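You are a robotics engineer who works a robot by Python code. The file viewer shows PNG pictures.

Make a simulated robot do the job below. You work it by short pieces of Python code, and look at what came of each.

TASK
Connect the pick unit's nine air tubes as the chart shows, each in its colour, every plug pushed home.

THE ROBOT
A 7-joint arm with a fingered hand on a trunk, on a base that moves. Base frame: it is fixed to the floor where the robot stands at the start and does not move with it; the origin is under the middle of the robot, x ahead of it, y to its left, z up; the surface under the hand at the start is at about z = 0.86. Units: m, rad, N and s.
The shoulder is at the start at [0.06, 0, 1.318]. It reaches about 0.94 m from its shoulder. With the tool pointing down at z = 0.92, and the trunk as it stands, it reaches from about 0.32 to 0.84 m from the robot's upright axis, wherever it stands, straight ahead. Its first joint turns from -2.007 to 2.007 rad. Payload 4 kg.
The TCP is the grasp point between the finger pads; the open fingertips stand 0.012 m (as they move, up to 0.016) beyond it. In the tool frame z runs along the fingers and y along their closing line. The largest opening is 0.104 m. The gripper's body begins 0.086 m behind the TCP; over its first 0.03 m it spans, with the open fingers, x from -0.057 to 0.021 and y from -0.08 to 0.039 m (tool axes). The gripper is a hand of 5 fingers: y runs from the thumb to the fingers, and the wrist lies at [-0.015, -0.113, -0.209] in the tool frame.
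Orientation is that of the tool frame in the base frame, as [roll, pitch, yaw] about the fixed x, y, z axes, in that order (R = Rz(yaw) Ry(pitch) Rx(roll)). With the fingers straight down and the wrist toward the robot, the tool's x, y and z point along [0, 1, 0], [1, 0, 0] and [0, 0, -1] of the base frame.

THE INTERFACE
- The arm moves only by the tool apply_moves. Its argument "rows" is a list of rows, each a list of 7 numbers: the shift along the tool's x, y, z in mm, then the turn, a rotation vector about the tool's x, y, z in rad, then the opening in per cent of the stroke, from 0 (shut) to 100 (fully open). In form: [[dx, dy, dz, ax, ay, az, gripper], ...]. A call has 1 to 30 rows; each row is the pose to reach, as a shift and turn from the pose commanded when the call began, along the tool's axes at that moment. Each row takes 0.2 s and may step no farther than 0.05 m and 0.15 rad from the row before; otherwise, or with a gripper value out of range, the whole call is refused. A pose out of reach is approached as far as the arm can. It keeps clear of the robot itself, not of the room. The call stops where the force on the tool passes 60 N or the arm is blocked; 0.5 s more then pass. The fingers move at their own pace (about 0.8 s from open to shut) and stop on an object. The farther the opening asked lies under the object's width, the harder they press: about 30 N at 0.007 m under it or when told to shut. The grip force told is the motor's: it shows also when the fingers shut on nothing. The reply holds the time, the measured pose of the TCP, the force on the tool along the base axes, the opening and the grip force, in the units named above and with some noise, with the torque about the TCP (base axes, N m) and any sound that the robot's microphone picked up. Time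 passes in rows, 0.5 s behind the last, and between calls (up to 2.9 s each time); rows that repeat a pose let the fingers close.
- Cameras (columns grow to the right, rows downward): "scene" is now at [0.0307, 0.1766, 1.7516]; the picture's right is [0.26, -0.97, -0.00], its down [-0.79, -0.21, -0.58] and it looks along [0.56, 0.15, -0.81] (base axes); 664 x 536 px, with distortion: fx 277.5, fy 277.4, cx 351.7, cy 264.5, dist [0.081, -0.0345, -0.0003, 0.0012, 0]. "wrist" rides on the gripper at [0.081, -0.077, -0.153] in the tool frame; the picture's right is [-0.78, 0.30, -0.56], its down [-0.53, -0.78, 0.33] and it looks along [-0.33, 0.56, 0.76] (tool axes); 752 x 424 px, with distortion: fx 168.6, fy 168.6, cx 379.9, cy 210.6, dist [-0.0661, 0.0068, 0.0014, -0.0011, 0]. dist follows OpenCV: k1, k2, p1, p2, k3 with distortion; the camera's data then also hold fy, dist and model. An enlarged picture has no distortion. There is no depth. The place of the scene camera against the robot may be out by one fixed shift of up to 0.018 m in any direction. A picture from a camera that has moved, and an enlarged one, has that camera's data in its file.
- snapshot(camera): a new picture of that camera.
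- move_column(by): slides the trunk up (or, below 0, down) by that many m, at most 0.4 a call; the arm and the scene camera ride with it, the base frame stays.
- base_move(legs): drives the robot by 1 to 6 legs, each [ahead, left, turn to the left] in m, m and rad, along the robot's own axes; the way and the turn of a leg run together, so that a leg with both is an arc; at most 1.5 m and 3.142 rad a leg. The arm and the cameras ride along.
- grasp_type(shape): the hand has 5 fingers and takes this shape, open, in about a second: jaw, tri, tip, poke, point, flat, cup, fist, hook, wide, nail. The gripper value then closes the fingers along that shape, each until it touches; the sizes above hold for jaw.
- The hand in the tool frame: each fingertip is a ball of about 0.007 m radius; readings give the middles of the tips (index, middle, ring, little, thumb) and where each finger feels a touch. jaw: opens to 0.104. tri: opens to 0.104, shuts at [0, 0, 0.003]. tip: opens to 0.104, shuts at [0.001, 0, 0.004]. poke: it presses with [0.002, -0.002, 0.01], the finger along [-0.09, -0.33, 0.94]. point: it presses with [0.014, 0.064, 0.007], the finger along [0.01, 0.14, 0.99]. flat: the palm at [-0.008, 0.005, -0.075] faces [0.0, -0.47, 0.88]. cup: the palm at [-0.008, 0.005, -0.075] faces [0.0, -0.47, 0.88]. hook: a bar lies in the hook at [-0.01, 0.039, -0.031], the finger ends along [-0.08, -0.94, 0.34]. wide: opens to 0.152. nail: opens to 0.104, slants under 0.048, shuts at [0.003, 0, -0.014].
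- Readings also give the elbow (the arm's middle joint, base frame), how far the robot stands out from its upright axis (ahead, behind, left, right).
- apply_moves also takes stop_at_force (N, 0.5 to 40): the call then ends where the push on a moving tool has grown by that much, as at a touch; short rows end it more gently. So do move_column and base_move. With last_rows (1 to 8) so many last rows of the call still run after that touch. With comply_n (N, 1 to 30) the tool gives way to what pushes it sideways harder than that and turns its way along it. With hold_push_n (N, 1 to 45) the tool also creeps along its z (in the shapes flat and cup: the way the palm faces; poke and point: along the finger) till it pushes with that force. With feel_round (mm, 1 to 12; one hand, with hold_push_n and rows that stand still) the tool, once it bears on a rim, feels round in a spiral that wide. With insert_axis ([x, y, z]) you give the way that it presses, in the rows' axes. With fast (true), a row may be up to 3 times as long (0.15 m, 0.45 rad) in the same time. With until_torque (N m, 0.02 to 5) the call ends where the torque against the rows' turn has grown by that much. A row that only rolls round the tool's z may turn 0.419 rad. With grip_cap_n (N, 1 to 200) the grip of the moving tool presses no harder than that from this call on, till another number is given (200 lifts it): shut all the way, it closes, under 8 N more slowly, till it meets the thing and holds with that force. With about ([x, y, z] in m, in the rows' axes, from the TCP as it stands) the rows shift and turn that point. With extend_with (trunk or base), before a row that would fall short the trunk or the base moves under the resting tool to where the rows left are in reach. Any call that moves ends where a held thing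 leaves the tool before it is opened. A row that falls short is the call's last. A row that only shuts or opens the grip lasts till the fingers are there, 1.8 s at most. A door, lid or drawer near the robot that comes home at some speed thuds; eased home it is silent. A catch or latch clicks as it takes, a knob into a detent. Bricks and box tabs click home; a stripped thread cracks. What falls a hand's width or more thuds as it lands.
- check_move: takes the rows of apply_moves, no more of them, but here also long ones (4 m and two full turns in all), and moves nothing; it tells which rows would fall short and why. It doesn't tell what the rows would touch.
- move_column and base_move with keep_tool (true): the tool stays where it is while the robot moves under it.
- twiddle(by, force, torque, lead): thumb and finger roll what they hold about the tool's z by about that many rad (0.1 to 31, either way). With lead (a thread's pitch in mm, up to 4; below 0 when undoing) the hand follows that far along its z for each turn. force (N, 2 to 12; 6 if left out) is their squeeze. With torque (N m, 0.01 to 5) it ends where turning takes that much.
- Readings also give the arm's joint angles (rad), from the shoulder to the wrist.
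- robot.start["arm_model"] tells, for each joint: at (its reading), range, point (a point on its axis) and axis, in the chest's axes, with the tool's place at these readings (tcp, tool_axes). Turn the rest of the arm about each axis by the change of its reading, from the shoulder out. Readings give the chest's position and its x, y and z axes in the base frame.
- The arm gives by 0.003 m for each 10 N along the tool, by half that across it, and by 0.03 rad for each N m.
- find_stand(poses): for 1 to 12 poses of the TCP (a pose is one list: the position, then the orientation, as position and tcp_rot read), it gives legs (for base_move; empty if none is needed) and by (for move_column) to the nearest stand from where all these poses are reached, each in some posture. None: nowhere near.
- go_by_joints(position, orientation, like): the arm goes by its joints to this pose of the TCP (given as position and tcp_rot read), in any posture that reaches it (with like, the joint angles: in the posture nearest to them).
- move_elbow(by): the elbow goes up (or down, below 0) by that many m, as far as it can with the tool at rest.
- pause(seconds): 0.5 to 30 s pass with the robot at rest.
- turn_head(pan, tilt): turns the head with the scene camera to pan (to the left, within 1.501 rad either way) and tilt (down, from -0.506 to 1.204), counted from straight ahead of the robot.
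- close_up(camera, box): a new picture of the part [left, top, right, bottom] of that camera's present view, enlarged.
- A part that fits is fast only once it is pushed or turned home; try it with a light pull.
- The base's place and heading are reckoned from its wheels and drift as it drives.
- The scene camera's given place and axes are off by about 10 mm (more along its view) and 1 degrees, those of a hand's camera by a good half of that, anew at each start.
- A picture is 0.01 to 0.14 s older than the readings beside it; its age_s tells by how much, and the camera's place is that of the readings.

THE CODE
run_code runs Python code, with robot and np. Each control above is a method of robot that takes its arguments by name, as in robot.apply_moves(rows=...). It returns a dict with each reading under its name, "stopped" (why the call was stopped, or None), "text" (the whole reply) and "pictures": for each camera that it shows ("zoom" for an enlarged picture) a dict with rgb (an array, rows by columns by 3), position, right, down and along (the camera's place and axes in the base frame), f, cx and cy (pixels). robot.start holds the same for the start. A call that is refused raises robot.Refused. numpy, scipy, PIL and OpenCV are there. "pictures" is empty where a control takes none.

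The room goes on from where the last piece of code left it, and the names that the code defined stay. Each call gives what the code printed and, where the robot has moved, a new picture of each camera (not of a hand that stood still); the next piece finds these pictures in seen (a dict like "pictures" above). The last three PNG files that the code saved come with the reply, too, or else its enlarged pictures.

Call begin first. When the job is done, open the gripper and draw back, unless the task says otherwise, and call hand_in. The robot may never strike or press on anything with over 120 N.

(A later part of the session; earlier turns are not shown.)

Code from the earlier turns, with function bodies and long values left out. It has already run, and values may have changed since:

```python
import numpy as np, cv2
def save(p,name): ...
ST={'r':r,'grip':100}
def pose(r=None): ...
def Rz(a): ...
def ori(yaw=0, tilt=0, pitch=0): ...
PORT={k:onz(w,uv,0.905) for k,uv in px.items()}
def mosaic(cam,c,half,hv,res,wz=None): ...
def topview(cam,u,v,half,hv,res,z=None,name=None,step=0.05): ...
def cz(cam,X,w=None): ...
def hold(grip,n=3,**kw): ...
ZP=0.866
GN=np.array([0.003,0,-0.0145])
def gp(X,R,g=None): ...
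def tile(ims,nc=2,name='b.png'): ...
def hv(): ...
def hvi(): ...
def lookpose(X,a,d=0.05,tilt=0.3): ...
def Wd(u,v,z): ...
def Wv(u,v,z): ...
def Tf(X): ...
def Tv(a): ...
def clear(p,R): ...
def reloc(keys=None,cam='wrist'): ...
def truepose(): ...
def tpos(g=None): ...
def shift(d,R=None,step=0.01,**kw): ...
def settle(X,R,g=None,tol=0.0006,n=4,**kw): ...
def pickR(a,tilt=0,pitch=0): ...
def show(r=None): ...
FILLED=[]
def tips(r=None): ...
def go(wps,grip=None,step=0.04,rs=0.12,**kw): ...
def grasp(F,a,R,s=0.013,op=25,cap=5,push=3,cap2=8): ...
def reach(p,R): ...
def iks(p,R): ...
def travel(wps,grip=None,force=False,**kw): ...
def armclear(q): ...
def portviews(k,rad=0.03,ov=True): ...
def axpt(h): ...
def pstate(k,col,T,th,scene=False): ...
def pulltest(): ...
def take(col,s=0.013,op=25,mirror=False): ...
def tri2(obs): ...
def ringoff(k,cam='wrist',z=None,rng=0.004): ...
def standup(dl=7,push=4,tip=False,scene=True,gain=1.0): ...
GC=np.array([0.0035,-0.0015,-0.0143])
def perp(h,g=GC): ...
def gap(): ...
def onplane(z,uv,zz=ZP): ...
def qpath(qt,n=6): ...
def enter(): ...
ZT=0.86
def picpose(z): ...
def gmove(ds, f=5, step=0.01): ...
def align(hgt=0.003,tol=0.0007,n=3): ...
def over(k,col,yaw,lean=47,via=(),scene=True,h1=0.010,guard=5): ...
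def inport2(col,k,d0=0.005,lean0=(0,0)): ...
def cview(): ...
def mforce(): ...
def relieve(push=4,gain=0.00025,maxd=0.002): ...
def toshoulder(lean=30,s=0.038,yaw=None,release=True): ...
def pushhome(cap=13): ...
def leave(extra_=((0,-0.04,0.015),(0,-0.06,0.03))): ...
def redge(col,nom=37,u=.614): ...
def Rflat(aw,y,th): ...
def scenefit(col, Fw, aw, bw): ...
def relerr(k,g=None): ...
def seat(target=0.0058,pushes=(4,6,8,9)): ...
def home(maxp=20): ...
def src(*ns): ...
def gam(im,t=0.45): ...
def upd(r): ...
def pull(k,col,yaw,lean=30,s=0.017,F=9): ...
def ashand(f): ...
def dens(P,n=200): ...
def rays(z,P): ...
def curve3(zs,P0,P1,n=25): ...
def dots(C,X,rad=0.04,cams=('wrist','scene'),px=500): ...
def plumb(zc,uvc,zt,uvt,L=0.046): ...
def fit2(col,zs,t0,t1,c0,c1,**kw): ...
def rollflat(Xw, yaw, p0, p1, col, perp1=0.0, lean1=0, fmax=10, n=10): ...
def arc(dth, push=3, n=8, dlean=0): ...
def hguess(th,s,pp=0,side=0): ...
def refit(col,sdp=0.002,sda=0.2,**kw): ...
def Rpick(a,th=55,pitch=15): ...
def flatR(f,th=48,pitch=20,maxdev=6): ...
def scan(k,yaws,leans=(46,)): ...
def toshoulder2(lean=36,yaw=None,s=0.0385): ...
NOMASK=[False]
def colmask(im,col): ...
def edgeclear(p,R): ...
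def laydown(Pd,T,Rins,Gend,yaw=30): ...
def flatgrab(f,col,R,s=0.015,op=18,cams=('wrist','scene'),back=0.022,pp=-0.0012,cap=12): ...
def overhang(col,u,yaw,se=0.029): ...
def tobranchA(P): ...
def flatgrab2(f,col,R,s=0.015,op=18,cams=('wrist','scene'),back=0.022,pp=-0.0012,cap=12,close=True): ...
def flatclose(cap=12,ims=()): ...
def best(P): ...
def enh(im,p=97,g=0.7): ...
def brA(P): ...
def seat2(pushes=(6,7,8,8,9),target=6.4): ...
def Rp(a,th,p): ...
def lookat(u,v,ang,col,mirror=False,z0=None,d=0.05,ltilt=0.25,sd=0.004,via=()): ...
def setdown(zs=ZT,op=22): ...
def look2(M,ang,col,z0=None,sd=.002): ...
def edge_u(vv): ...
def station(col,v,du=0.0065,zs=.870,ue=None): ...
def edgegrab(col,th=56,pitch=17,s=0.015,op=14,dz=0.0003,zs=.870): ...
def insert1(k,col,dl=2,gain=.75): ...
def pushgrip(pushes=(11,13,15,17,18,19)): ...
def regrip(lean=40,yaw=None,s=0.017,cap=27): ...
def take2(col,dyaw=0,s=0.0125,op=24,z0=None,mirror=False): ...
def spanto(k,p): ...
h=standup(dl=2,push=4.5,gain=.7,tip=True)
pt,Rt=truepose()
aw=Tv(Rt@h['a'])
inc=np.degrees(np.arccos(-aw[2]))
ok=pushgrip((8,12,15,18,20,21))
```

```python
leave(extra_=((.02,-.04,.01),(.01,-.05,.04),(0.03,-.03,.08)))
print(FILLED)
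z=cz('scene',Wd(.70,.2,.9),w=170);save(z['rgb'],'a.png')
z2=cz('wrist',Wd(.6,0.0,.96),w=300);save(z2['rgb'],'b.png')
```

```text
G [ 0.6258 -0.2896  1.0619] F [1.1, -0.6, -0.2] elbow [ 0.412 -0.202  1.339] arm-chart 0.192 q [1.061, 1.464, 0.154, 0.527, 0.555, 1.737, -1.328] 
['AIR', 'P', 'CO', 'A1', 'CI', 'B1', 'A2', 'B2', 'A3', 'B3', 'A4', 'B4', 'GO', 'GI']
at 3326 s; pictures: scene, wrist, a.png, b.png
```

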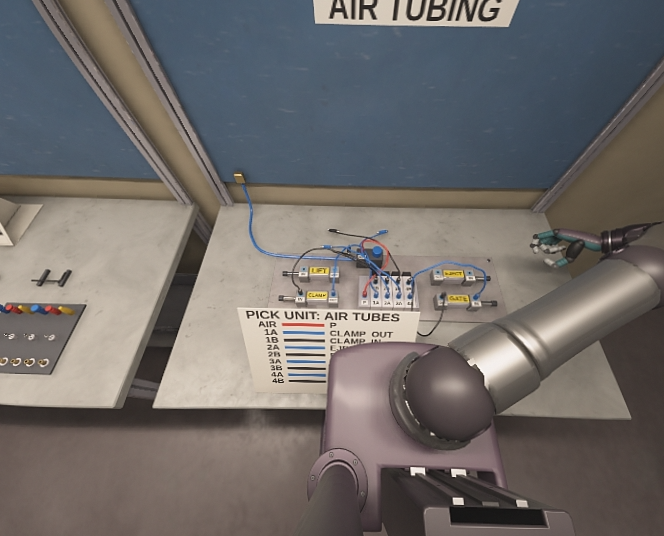

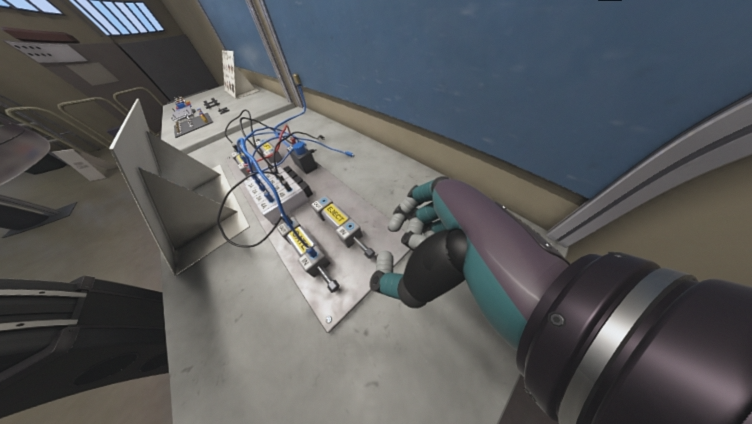

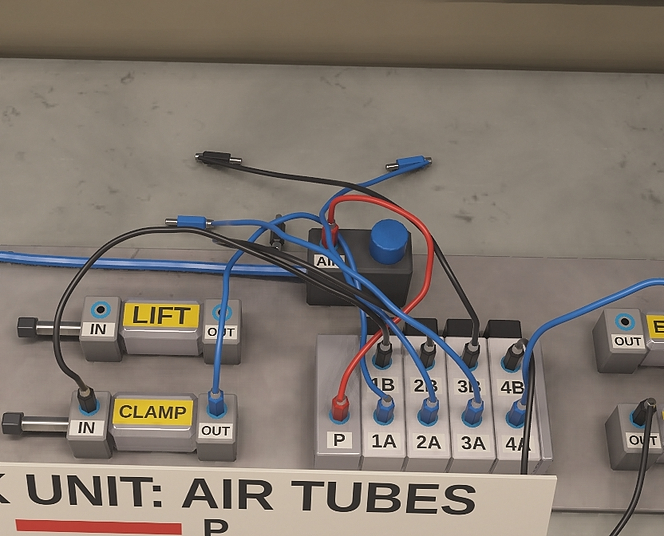

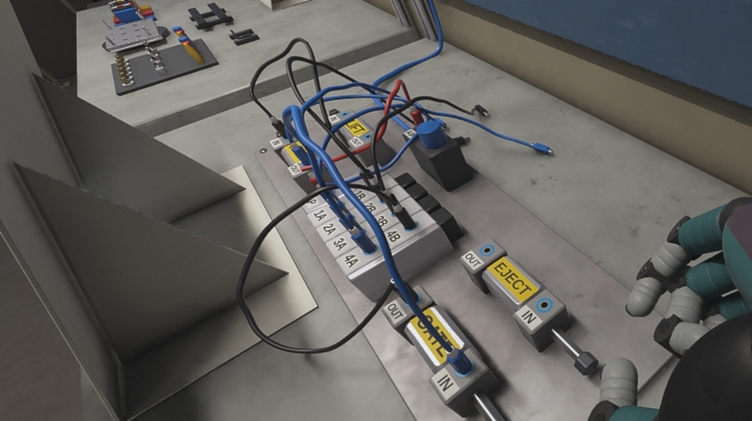

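```python
import inspect
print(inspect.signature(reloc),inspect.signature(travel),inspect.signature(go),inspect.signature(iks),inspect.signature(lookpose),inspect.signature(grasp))
travel([gp(Wd(.62,-.22,1.2),ori(np.radians(15),np.radians(20)))],grip=30,stop_at_force=4,step=0.03);show()
tobranchA(gp(Wd(.62,-.18,1.22),ori(np.radians(15),np.radians(20))));show()
```

```text
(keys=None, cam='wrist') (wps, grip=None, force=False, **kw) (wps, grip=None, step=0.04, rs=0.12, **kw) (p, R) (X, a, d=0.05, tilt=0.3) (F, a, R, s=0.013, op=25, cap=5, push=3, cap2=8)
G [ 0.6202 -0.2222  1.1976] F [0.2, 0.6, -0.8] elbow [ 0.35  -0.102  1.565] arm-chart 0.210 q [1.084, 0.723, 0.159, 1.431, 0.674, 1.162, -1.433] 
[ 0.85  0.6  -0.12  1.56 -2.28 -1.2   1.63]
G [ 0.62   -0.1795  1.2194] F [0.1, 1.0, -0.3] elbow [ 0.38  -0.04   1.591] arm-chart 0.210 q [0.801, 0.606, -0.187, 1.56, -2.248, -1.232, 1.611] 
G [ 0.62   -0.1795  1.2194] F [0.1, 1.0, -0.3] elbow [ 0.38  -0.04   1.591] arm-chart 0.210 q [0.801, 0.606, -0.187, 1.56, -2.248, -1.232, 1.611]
at 3337 s; pictures: scene, wrist
```

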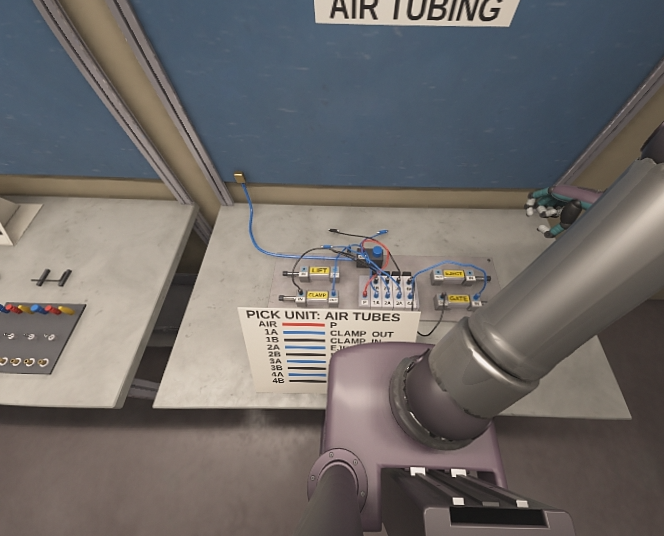

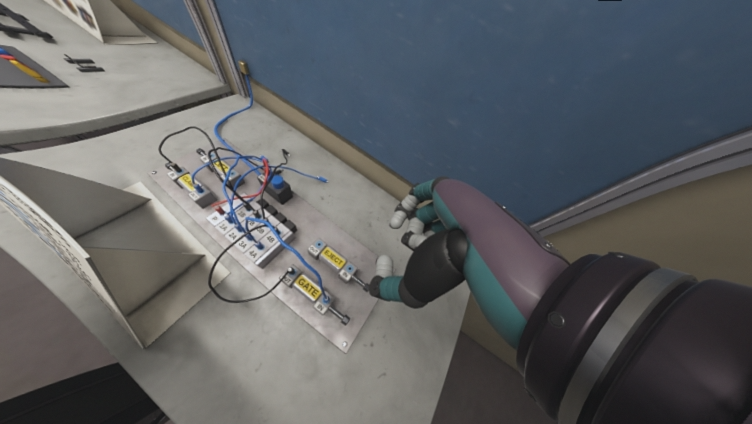

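```python
for k in ['LI','LO']:
    for yaw in (45,60,75,90,105,120,135):
        R=ori(np.radians(yaw),np.radians(47));P=gp(PORT[k]+[0,0,0.017],R,GC);c=clear(*P)
        S=brA(P)
        print(k,yaw,c,'reach %.3f'%reach(*P),'cam',Tf(P[0]+R@[.081,-.077,-.153]).round(3),S[:1],armclear(np.array(S[0])) if S else None)
for v in (-.06,-.1,-.15):
    a=Wv(0,-1,0);R=Rp(a,56,17);P=gp(Wd(.727,v,.877),R,GC);S=brA(P);print(v,clear(*P),Tf(P[0]+R@[.081,-.077,-.153]).round(3),S[:2],[armclear(np.array(s)) for s in S])
```

```text
LI 45 {'chart': 0.157, 'wall': 0.235, 'table': 0.05, 'unit': 0.008, 'plugs': 0.028} reach 0.514 cam [0.625 0.315 1.082] [[-0.24, 1.34, 0.01, 1.49, -1.53, -0.93, 1.43]] (array([0.573, 0.184, 1.383]), np.float64(0.152))
LI 60 {'chart': 0.182, 'wall': 0.192, 'table': 0.05, 'unit': 0.008, 'plugs': 0.028} reach 0.558 cam [0.649 0.313 1.082] [[-0.25, 1.39, 0.01, 1.3, -1.85, -1.05, 1.59]] (array([0.575, 0.188, 1.366]), np.float64(0.161))
LI 75 {'chart': 0.207, 'wall': 0.15, 'table': 0.05, 'unit': 0.008, 'plugs': 0.054} reach 0.601 cam [0.672 0.317 1.082] [[-0.3, 1.47, -0.03, 1.08, -2.05, -1.24, 1.67]] (array([0.574, 0.206, 1.338]), np.float64(0.148))
LI 90 {'chart': 0.23, 'wall': 0.116, 'table': 0.05, 'unit': 0.008, 'plugs': 0.078} reach 0.640 cam [0.693 0.327 1.082] [[-0.35, 1.56, -0.05, 0.83, -2.22, -1.44, 1.72]] (array([0.571, 0.223, 1.307]), np.float64(0.131))
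LI 105 {'chart': 0.249, 'wall': 0.092, 'table': 0.05, 'unit': 0.008, 'plugs': 0.073} reach 0.675 cam [0.711 0.342 1.082] [[-0.41, 1.69, -0.1, 0.54, -2.31, -1.67, 1.73]] (array([0.56 , 0.241, 1.262]), np.float64(0.102))
LI 120 {'chart': 0.247, 'wall': 0.081, 'table': 0.05, 'unit': 0.008, 'plugs': 0.065} reach 0.703 cam [0.724 0.362 1.082] [] None
LI 135 {'chart': 0.235, 'wall': 0.082, 'table': 0.05, 'unit': 0.008, 'plugs': 0.056} reach 0.723 cam [0.732 0.384 1.082] [] None
LO 45 {'chart': 0.156, 'wall': 0.235, 'table': 0.05, 'unit': 0.006, 'plugs': -0.011} reach 0.502 cam [0.625 0.21  1.083] [[-0.01, 1.33, 0.01, 1.54, -1.72, -1.0, 1.38]] (array([0.582, 0.106, 1.387]), np.float64(0.154))
LO 60 {'chart': 0.182, 'wall': 0.192, 'table': 0.05, 'unit': 0.008, 'plugs': -0.016} reach 0.544 cam [0.649 0.208 1.083] [[-0.04, 1.37, 0.0, 1.36, -2.0, -1.12, 1.5]] (array([0.584, 0.117, 1.373]), np.float64(0.163))
LO 75 {'chart': 0.207, 'wall': 0.15, 'table': 0.05, 'unit': 0.008, 'plugs': -0.001} reach 0.583 cam [0.672 0.213 1.083] [[-0.11, 1.43, -0.04, 1.17, -2.17, -1.29, 1.56]] (array([0.586, 0.141, 1.352]), np.float64(0.154))
LO 90 {'chart': 0.23, 'wall': 0.116, 'table': 0.05, 'unit': 0.008, 'plugs': 0.022} reach 0.618 cam [0.693 0.223 1.083] [[-0.17, 1.5, -0.05, 0.98, -2.33, -1.46, 1.57]] (array([0.586, 0.162, 1.328]), np.float64(0.142))
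LO 105 {'chart': 0.249, 'wall': 0.092, 'table': 0.05, 'unit': 0.008, 'plugs': 0.036} reach 0.646 cam [0.711 0.238 1.083] [[-0.25, 1.58, -0.07, 0.79, -2.46, -1.63, 1.54]] (array([0.581, 0.19 , 1.3  ]), np.float64(0.126))
LO 120 {'chart': 0.246, 'wall': 0.081, 'table': 0.05, 'unit': 0.003, 'plugs': 0.046} reach 0.668 cam [0.724 0.257 1.083] [[-0.32, 1.66, -0.11, 0.61, -2.56, -1.79, 1.46]] (array([0.573, 0.213, 1.272]), np.float64(0.11))
LO 135 {'chart': 0.235, 'wall': 0.082, 'table': 0.05, 'unit': 0.001, 'plugs': 0.055} reach 0.681 cam [0.732 0.279 1.083] [[-0.4, 1.72, -0.16, 0.46, -2.66, -1.92, 1.35]] (array([0.561, 0.238, 1.251]), np.float64(0.095))
-0.06 {'chart': 0.187, 'wall': 0.18, 'table': -0.0, 'unit': 0.003, 'plugs': 0.035} [0.676 0.082 0.968] [[-0.28, 1.38, -0.55, 1.59, 0.12, -0.11, -0.15], [-0.33, 1.42, -0.62, 1.59, -0.33, -0.12, 0.36]] [(array([0.572, 0.198, 1.37 ]), np.float64(0.151)), (array([0.569, 0.215, 1.356]), np.float64(0.147))]
-0.1 {'chart': 0.196, 'wall': 0.18, 'table': -0.0, 'unit': 0.003, 'plugs': 0.035} [0.676 0.042 0.968] [[-0.14, 1.37, -0.51, 1.56, 0.14, -0.14, -0.3], [-0.21, 1.41, -0.59, 1.56, -0.3, -0.14, 0.22]] [(array([0.581, 0.151, 1.373]), np.float64(0.155)), (array([0.58 , 0.175, 1.359]), np.float64(0.152))]
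-0.15 {'chart': 0.216, 'wall': 0.18, 'table': -0.0, 'unit': 0.003, 'plugs': 0.052} [ 0.676 -0.008  0.968] [[0.02, 1.36, -0.45, 1.5, 0.12, -0.15, -0.43], [-0.05, 1.39, -0.54, 1.5, -0.3, -0.15, 0.08]] [(array([0.584, 0.096, 1.376]), np.float64(0.165)), (array([0.586, 0.12 , 1.366]), np.float64(0.16))]
at 3337 s; pictures: none, as the robot has not moved
```

```python
X=Wd(.843,.315,ZP);a=Wv(np.cos(np.radians(-95)),np.sin(np.radians(-95)),0)
P=lookpose(X,a,0.05,0.25);print(reach(*P),clear(*P),brA(P))
lookat(.843,.315,-95,'black',via=[gp(Wd(.80,0.0,1.2),ori(0,0)),gp(Wd(.85,.28,1.08),P[1])])
z=cz('wrist',X,w=160);save(enh(z['rgb']),'a.png')
```

```text
0.5358287244076152 {'chart': 0.216, 'wall': 0.088, 'table': 0.045, 'unit': 0.055, 'plugs': 0.063} [[-0.42, 1.27, -0.1, 1.4, 0.13, -0.21, 0.45], [-0.5, 1.29, -0.22, 1.4, -0.15, -0.21, 0.83]]
fit mid [0.8425 0.3149 0.866 ] ang -94.9 el 0.0 score 0.56 310
G [0.8229 0.3288 0.9109] F [-0.5, 0.4, -0.9] elbow [0.582 0.129 1.389] arm-chart 0.170 q [-0.073, 1.321, 0.398, 1.414, -2.393, 0.391, 2.548]
at 3371 s; pictures: scene, wrist, b.png, a.png
```

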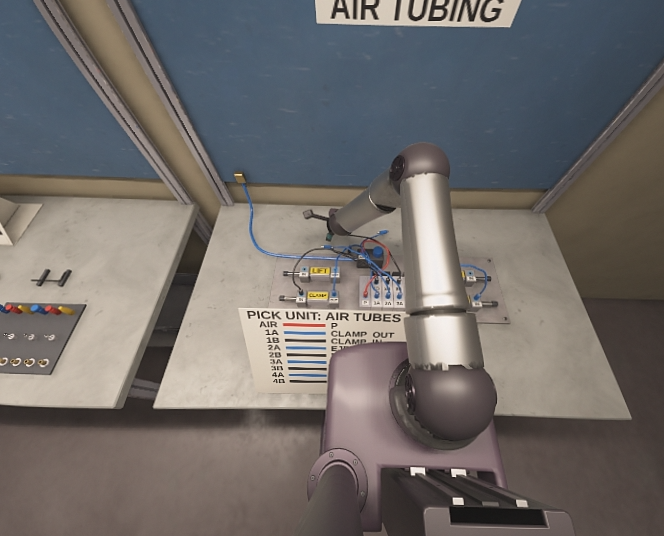

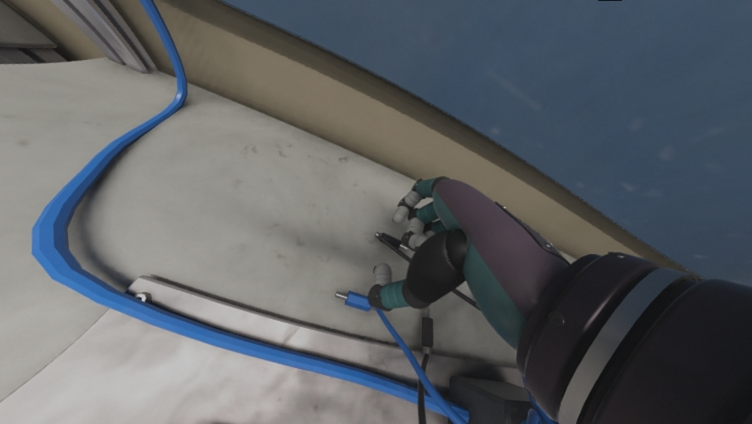

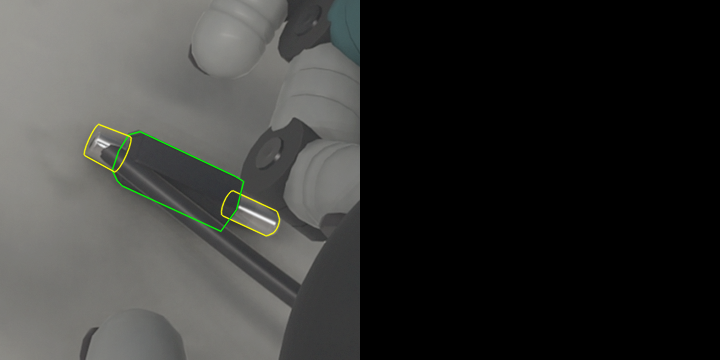

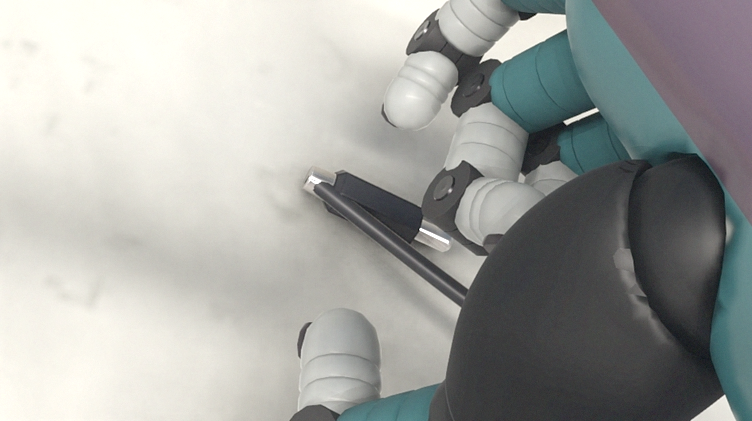

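```python
NOMASK[0]=False
take2('black',s=0.015,op=26);tips();show()
```

```text
fit mid [0.843  0.3151 0.866 ] ang -95.2 el 0.0 score 0.00 245
moved [0.5 0.2 0. ]
w 0.0092 gf 4.4 F [0.5, -1.7, 3.7] i [3.6, 10.1, -13.4] t [3.0, -13.9, -15.4] touch [5.2, 7.7, -10.9] [2.7, -7.7, -14.0] 
G-C [0.1 1.3 0.8]
w 0.0083 gf 5.0 F [0.5, 0.0, -0.2] i [2.5, 9.6, -14.1] t [3.0, -13.9, -15.4] touch [3.1, 6.0, -11.7] [3.0, -7.8, -14.5] 
w 0.0067 gf 7.8 F [0.8, 0.4, 0.1] i [2.8, 10.0, -13.4] t [2.4, -13.0, -14.1] touch [3.3, 5.0, -11.9] [2.2, -7.7, -13.1] 
hand fit: s 15.4 theta 92.9 side -0.2 roll 35.2 off [-0.1  0.6  1.8] tip [-24.8  -1.1 -13.3] score 417 spread 0.3mm 
[0.0024 0.0163 0.0006]
w 0.0067 gf 7.8 F [0.8, 0.4, 0.1] i [2.8, 10.0, -13.4] t [2.4, -13.0, -14.1] touch [3.3, 5.0, -11.9] [2.2, -7.7, -13.1] 
G [0.8423 0.3174 0.8799] F [0.8, 0.4, 0.1] elbow [0.563 0.228 1.374] arm-chart 0.165 q [-0.367, 1.365, 0.049, 1.227, -1.737, 0.314, 2.098]
at 3383 s; pictures: scene, wrist, b.png
```

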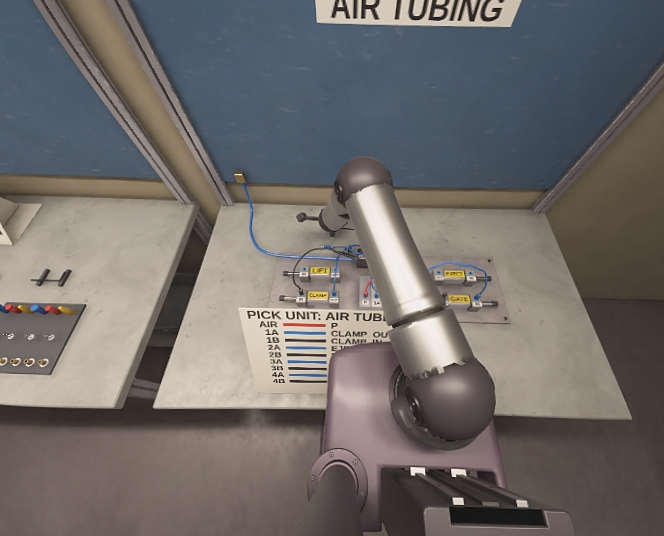

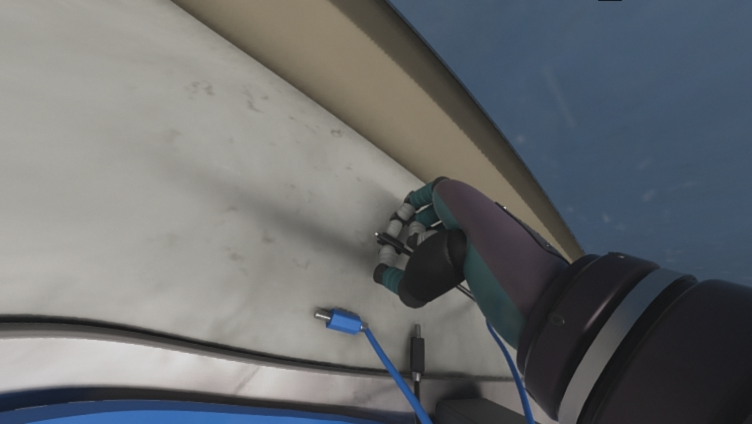

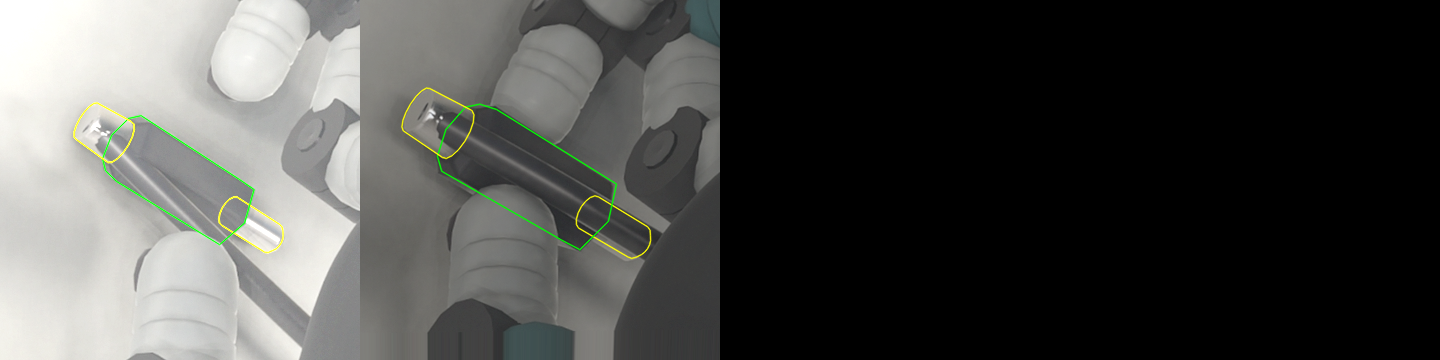

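```python
h=ST['h'];O=axpt(h);p,R=pose();X=tpos(O)
R2=Rz(np.radians(60))@R;P=gp(X+Wv(0.005,-0.01,0.004),R2,O);print(clear(*P),reach(*P))
travel([P],step=0.008,stop_at_force=3);tips();show();i1=enh(hvi())
setdown(op=26);upd(robot.pause(seconds=0.5))
im=look2(Tf(X+Wv(0.005,-0.01,0)),-35,'black',sd=0.003);z=cz('wrist',X,w=200);tile([i1,im],4);save(enh(z['rgb']),'a.png')
```

```text
{'chart': 0.277, 'wall': 0.056, 'table': 0.018, 'unit': 0.082, 'plugs': 0.068} 0.6075676454677991
w 0.0067 gf 8.2 F [-0.7, 0.0, 0.0] i [2.8, 10.0, -13.4] t [3.1, -12.8, -14.5] touch [2.6, 4.7, -12.3] [3.6, -7.9, -13.2] 
G [0.8498 0.3087 0.8837] F [-0.7, 0.0, 0.0] elbow [0.591 0.112 1.346] arm-chart 0.152 q [-0.019, 1.454, 0.298, 1.038, -2.412, -0.347, 1.529] 
down  [0.849  0.3089 0.8686]
fit mid [0.8486 0.3069 0.866 ] ang -32.7 el 0.0 score 0.00 -67
at 3394 s; pictures: scene, wrist, b.png, a.png
```

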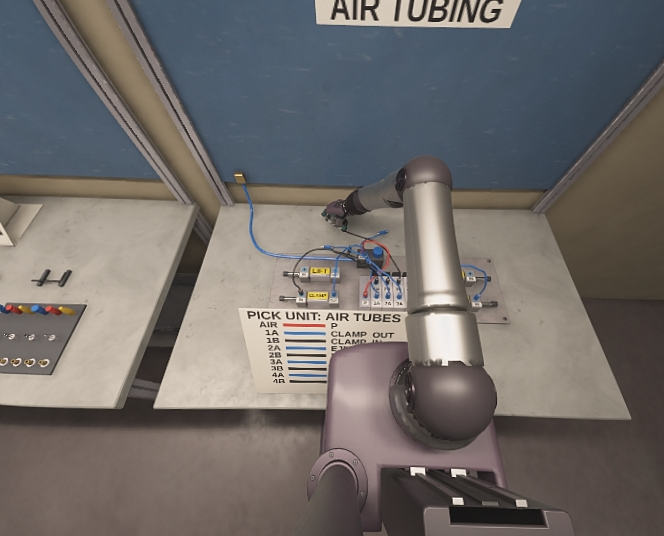

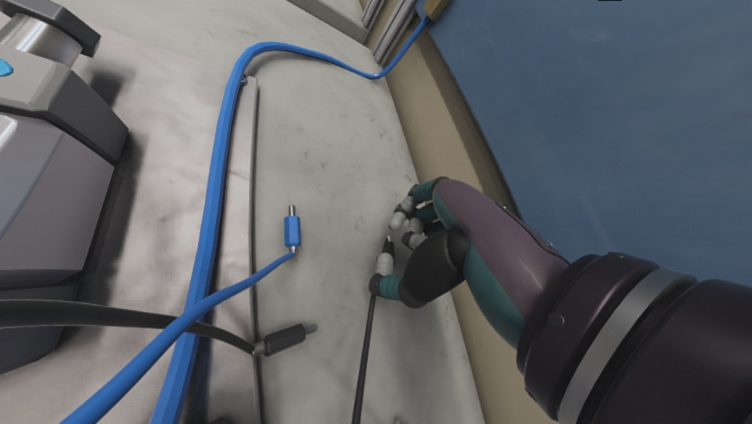

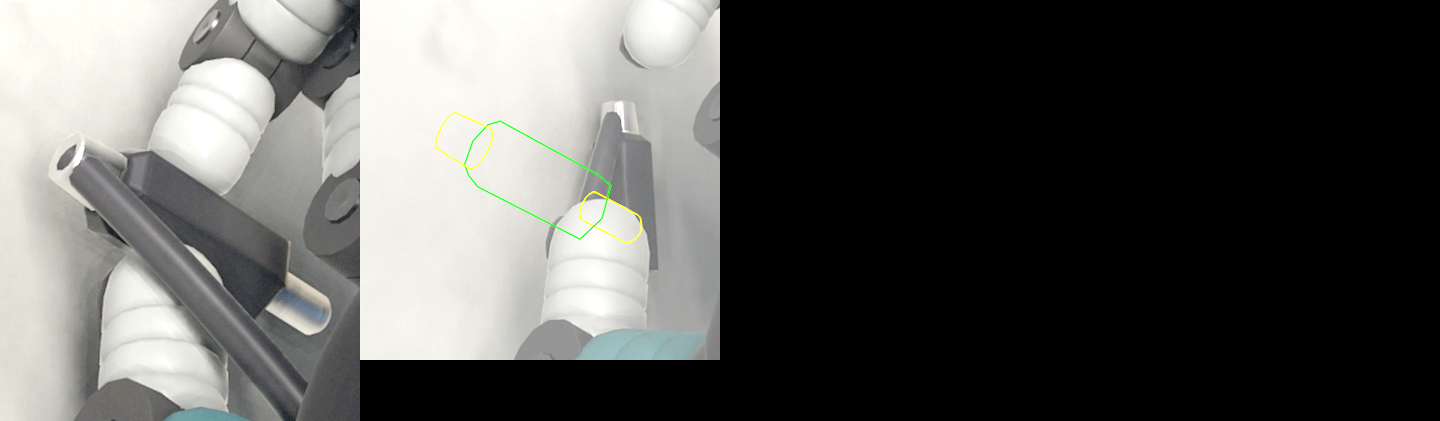

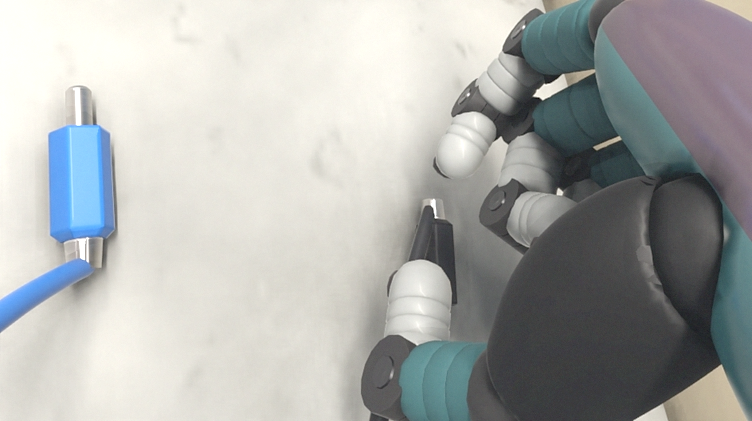

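```python
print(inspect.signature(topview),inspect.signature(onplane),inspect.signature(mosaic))
travel([gp(Wd(.875,.30,.93),ori(np.radians(0)))],grip=60,step=0.015,stop_at_force=3);upd(robot.pause(seconds=0.5));show();print(clear(*pose()))
im=look2((.857,.297),-88,'black',sd=0.006);tile([im],4)
z=cz('wrist',Wd(.85,.27,.87),w=220);save(enh(z['rgb']),'a.png');tips()
```

```text
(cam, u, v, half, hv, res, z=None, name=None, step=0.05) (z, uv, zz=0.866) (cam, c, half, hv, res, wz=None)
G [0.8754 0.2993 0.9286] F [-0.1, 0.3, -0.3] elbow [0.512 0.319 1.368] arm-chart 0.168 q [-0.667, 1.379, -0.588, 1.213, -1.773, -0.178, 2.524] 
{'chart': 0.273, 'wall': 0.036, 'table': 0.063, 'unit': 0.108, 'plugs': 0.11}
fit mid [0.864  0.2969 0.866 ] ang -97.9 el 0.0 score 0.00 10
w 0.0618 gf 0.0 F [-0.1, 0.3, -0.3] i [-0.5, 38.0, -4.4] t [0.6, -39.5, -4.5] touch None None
at 3398 s; pictures: scene, wrist, b.png, a.png
```

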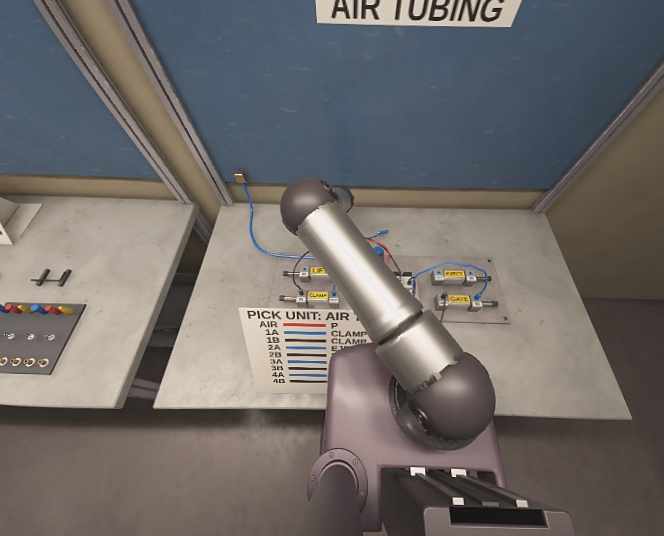

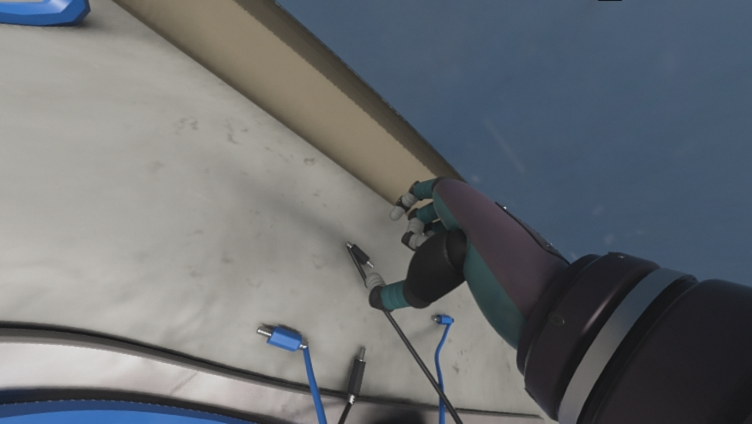

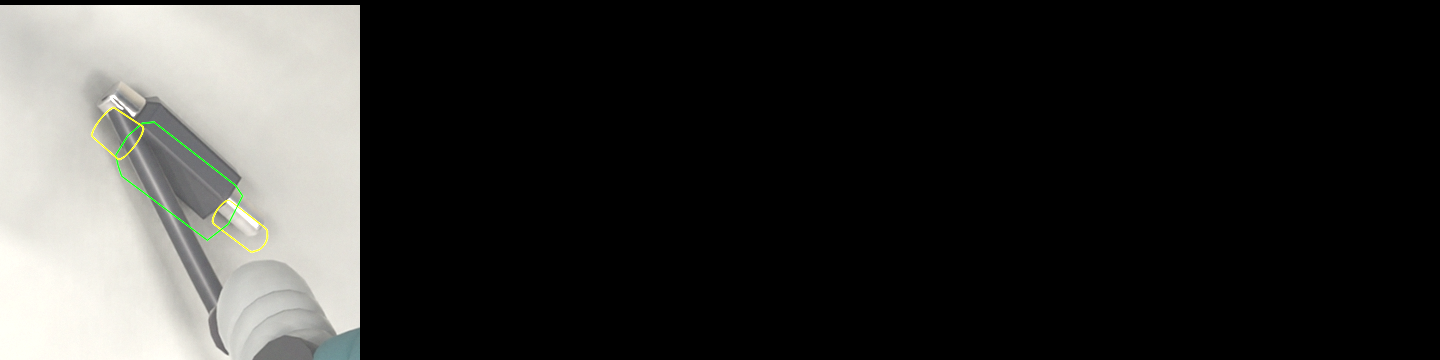

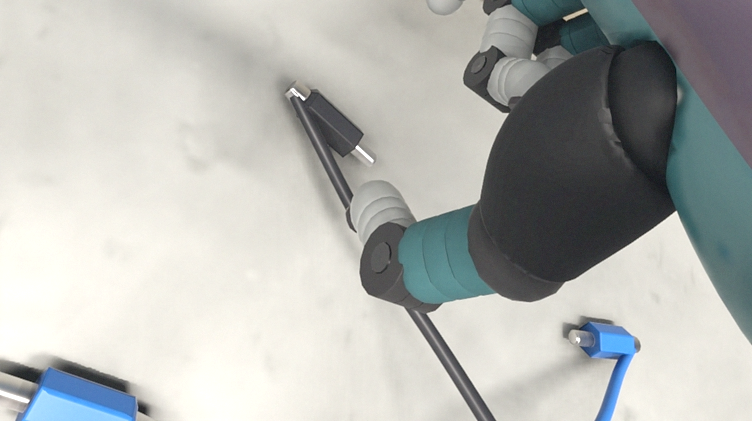

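```python
for nm,uv,zz in [('collar',(294,90),.866),('tip',(373,163),.866),('t1',(325,150),.864),('t2',(350,203),.864),('t3',(420,318),.865),('t4',(485,418),.866),('A3 body',(88,405),.866),('A2 tip',(572,338),.866),('A2 collar',(638,345),.866)]:
    print(nm,Tf(onplane(z,uv,zz)))
im=look2((.870,.299),-100,'black',sd=0.003);tile([im],4)
```

```text
collar [ 0.91   -0.1814  0.866 ]
tip [ 0.8789 -0.2133  0.866 ]
t1 [ 0.8864 -0.1933  0.864 ]
t2 [ 0.8656 -0.2018  0.864 ]
t3 [ 0.8198 -0.2266  0.865 ]
t4 [ 0.7795 -0.2501  0.866 ]
A3 body [ 0.8288 -0.114   0.866 ]
A2 tip [ 0.7904 -0.3085  0.866 ]
A2 collar [ 0.7743 -0.3552  0.866 ]
fit mid [0.8683 0.299  0.866 ] ang -103.0 el 0.0 score 0.00 206
at 3398 s; pictures: b.png
```

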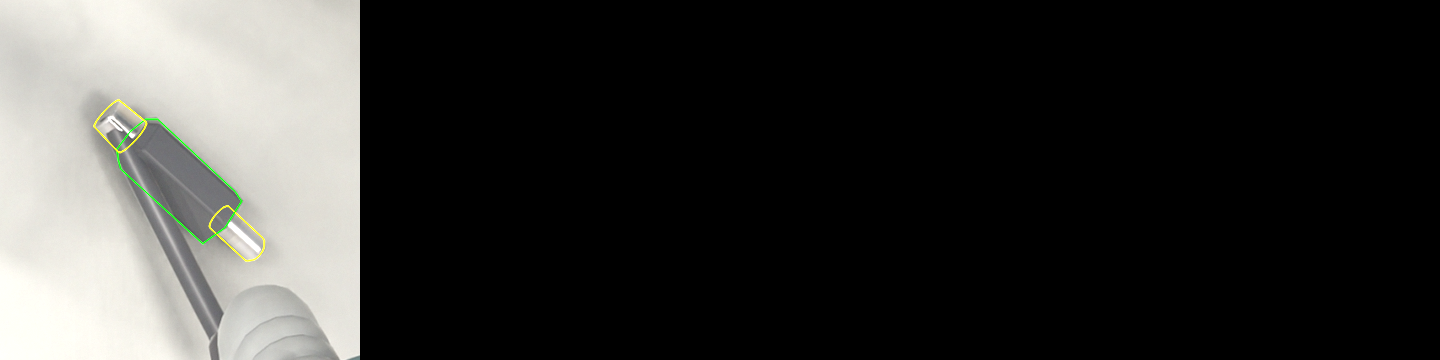

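```python
for nm,uv,zz in [('collar',(294,90),.866),('tip',(373,163),.866),('t1',(325,150),.864),('t2',(350,203),.864),('t3',(420,318),.865),('t4',(485,418),.866),('t4 hi',(485,418),.89),('A3 body',(88,405),.866),('A2 tip',(572,338),.866),('A2 collar',(638,345),.866)]:
    print(nm,onplane(z,uv,zz))
print(GN,GC)
```

```text
collar [0.8727 0.3173 0.866 ]
tip [0.8626 0.2739 0.866 ]
t1 [0.8586 0.2949 0.864 ]
t2 [0.8453 0.2768 0.864 ]
t3 [0.819  0.2318 0.865 ]
t4 [0.7966 0.1909 0.866 ]
t4 hi [0.7971 0.2143 0.89  ]
A3 body [0.7683 0.3328 0.866 ]
A2 tip [0.8363 0.1465 0.866 ]
A2 collar [0.8467 0.0983 0.866 ]
[ 0.003   0.     -0.0145] [ 0.0035 -0.0015 -0.0143]
at 3398 s; pictures: none, as the robot has not moved
```

```python
hold(50,3);tips();TH_=np.array(ST['r']['fingertips'][4]) if 'fingertips' in ST['r'] else None
print([k for k in ST['r'].keys()])
```

```text
w 0.0525 gf 0.1 F [0.2, -0.1, 0.4] i [-0.5, 33.3, -11.2] t [-0.3, -34.6, -12.0] touch None None 
['stopped', 'text', 'time_s', 'position', 'tcp_rot', 'force', 'mean force', 'wrist_torque', 'gripper_width', 'grip_force', 'shape', 'fingertips', 'joint angles', 'elbow', "joints allow a turn about the tool's z of", 'trunk travel left (down, up)', 'robot x, y, heading', 'stands out', 'chest position', 'chest axes', 'head pan, tilt', 'pictures']
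at 3399 s; pictures: scene, wrist
```

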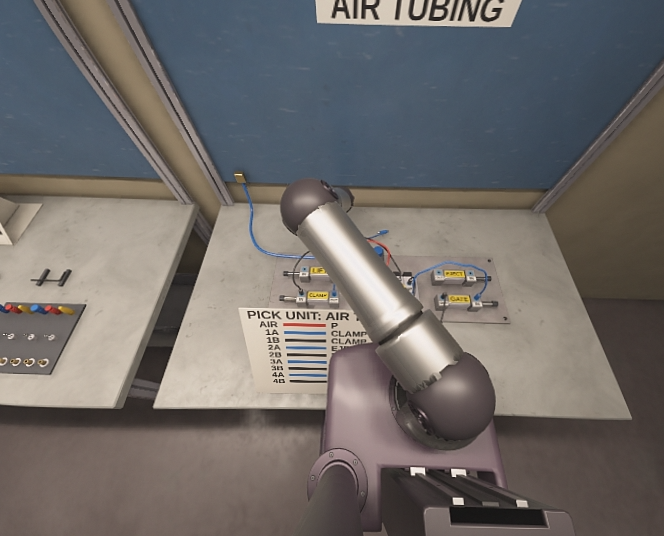

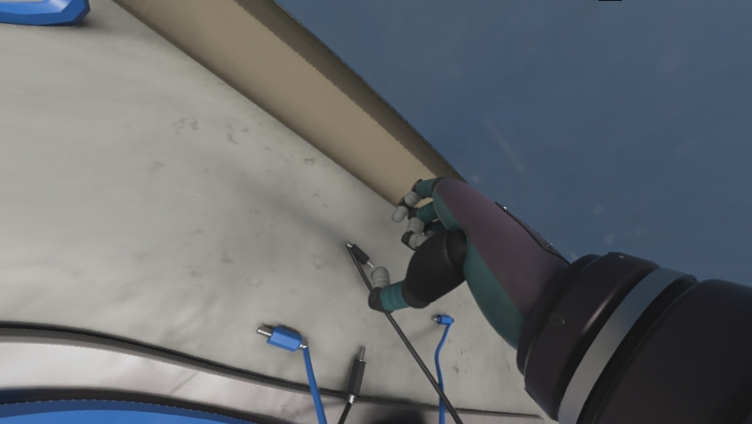

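```python
TT=np.array([-0.0003,-0.0346,-0.012]);R=ori(0,0,np.radians(-3))
X=Wd(.852,.258,ZT+0.007+0.002);print(clear(*gp(X,R,TT)),reach(*gp(X,R,TT)))
travel([gp(X+[0,0,0.02],R,TT)],step=0.01,stop_at_force=3);settle(X+[0,0,0.008],R,g=TT,stop_at_force=3,n=2);i1=enh(hvi())
r=shift(np.array([0,0,-0.010]),step=0.001,stop_at_force=1.5);print((r['stopped'] or '')[:20],Tf(tpos(TT)))
if r['stopped']: shift(np.array([0,0,0.001]),step=0.001)
z1=cz('wrist',Wd(.85,.27,.87),w=220)
r=shift(Wv(-.86,.5,0)*0.035,step=0.004,stop_at_force=3);print((r['stopped'] or '')[:40],Tf(tpos(TT)))
z2=cz('wrist',Wd(.85,.27,.87),w=220)
save(enh(z1['rgb']),'a.png');save(enh(z2['rgb']),'b.png')
```

```text
{'chart': 0.278, 'wall': 0.026, 'table': 0.008, 'unit': 0.071, 'plugs': 0.057} 0.5900457580673499
stopped in row 10: t [0.8523 0.2572 0.8686]
 [0.8229 0.2755 0.8689]
at 3409 s; pictures: scene, wrist, a.png, b.png
```

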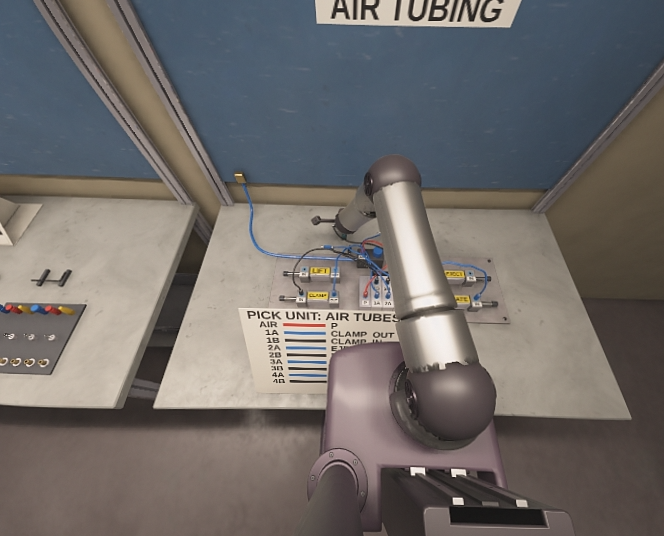

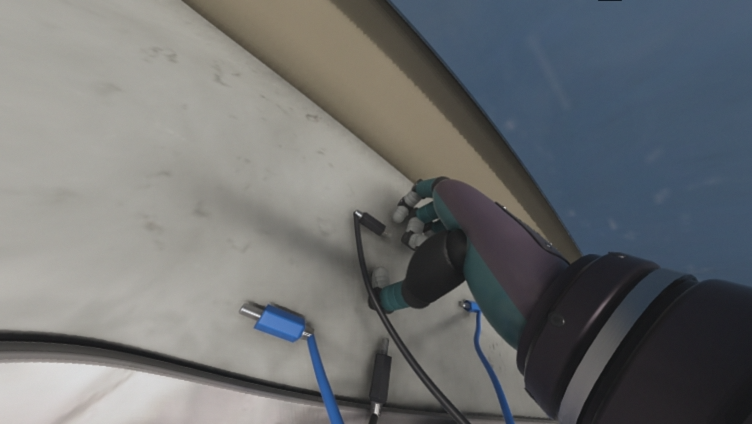

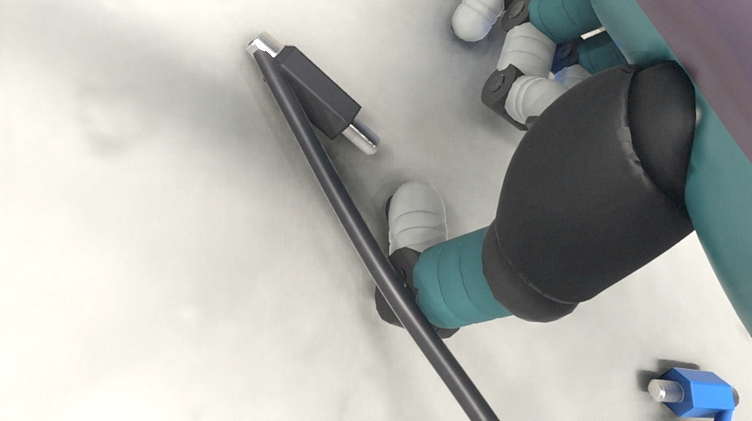

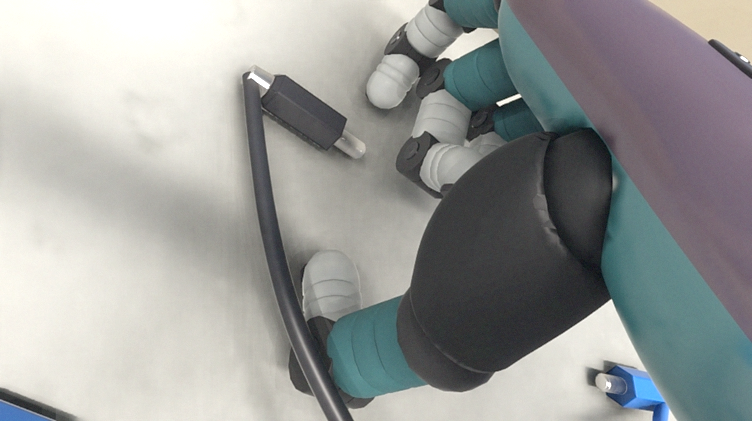

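```python
print(onplane(z2,(252,72),.866),onplane(z2,(363,153),.866))
c,t=onplane(z2,(252,72),.866),onplane(z2,(363,153),.866);a0=(t-c)/np.linalg.norm(t-c);M=c+a0*0.021
im0=look2(M,np.degrees(np.arctan2(a0[1],a0[0])),'black',sd=0.002)
F,a,b=ST['lk'];R=pickR(a);s=0.011
shift(np.array([0,0,0.003]),step=0.003)
travel([gp(F-s*a+[0,0,0.006],R)],step=0.005,stop_at_force=3);hold(30,3);upd(robot.pause(seconds=0.5))
M=Tf(F-0.013*a);im1=look2(M,np.degrees(np.arctan2(*Tv(a)[[1,0]])),'black',sd=0.003);tile([im0,im1,enh(hvi())],4);show()
```

```text
[0.869  0.3207 0.866 ] [0.8662 0.2747 0.866 ]
fit mid [0.8667 0.3009 0.866 ] ang -91.9 el 0.0 score 0.00 238
fit mid [0.8684 0.3002 0.866 ] ang -82.7 el 0.0 score 0.00 -5
G [0.8669 0.2981 0.872 ] F [-0.1, -0.1, -0.7] elbow [0.569 0.225 1.361] arm-chart 0.161 q [-0.351, 1.414, -0.024, 1.143, -1.721, 0.201, 2.04]
at 3414 s; pictures: scene, wrist, b.png
```

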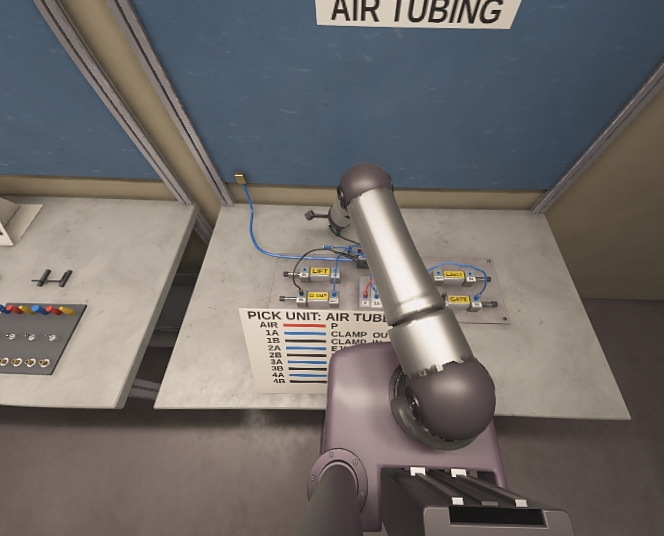

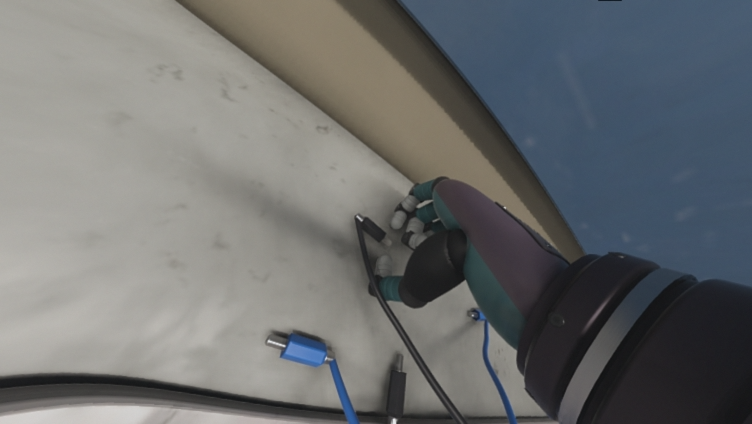

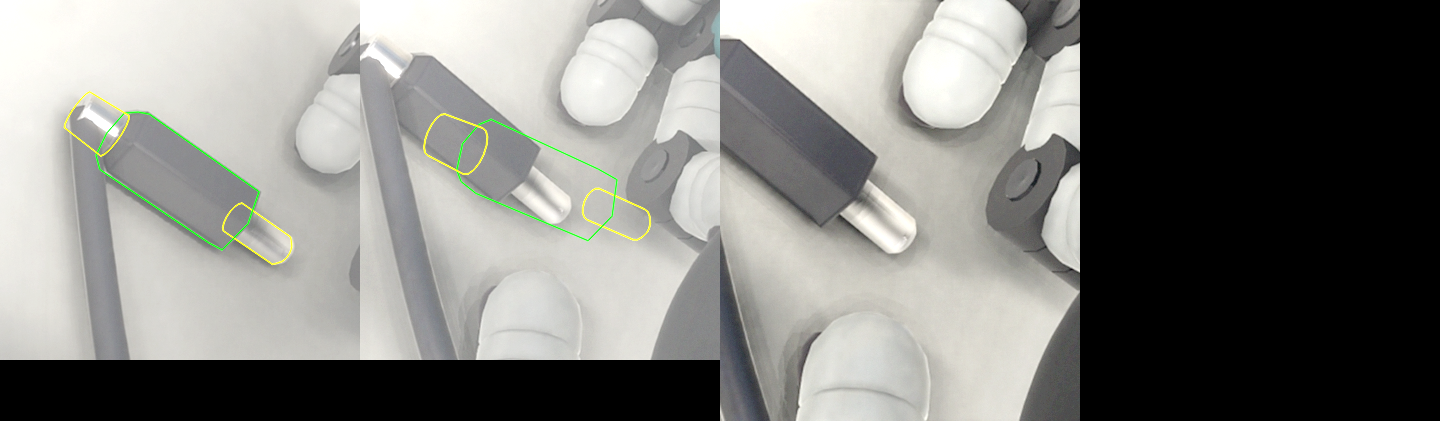

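```python
tips();TT=np.array(ST['r']['fingertips'][4]);print(TT)
if np.linalg.norm(TT)>0.2: 
    pt,Rt=pose();TT=Rt.T@(TT-pt)
print(TT,Tf(tpos(TT)))
X=tpos(TT);R=ori(np.radians(45),0,np.radians(-3));P=gp(X+Wv(0.004,-0.004,0.002),R,TT);print(clear(*P),reach(*P))
travel([P],step=0.005,stop_at_force=3);upd(robot.pause(seconds=0.5));show()
z=cz('wrist',Wd(.865,.30,.87),w=220);save(enh(z['rgb']),'a.png')
```

```text
w 0.0312 gf 0.0 F [-0.1, -0.1, -0.7] i [2.2, 22.2, -14.4] t [2.0, -23.1, -15.4] touch None None 
[ 0.002  -0.0231 -0.0154]
[ 0.002  -0.0231 -0.0154] [0.8427 0.2974 0.8729]
{'chart': 0.287, 'wall': 0.047, 'table': 0.009, 'unit': 0.079, 'plugs': 0.068} 0.6051233264597459
G [0.8612 0.3095 0.8746] F [0.6, -0.3, -0.3] elbow [0.592 0.092 1.331] arm-chart 0.143 q [0.035, 1.491, 0.422, 1.068, -2.402, -0.152, 1.541]
at 3418 s; pictures: scene, wrist, a.png
```

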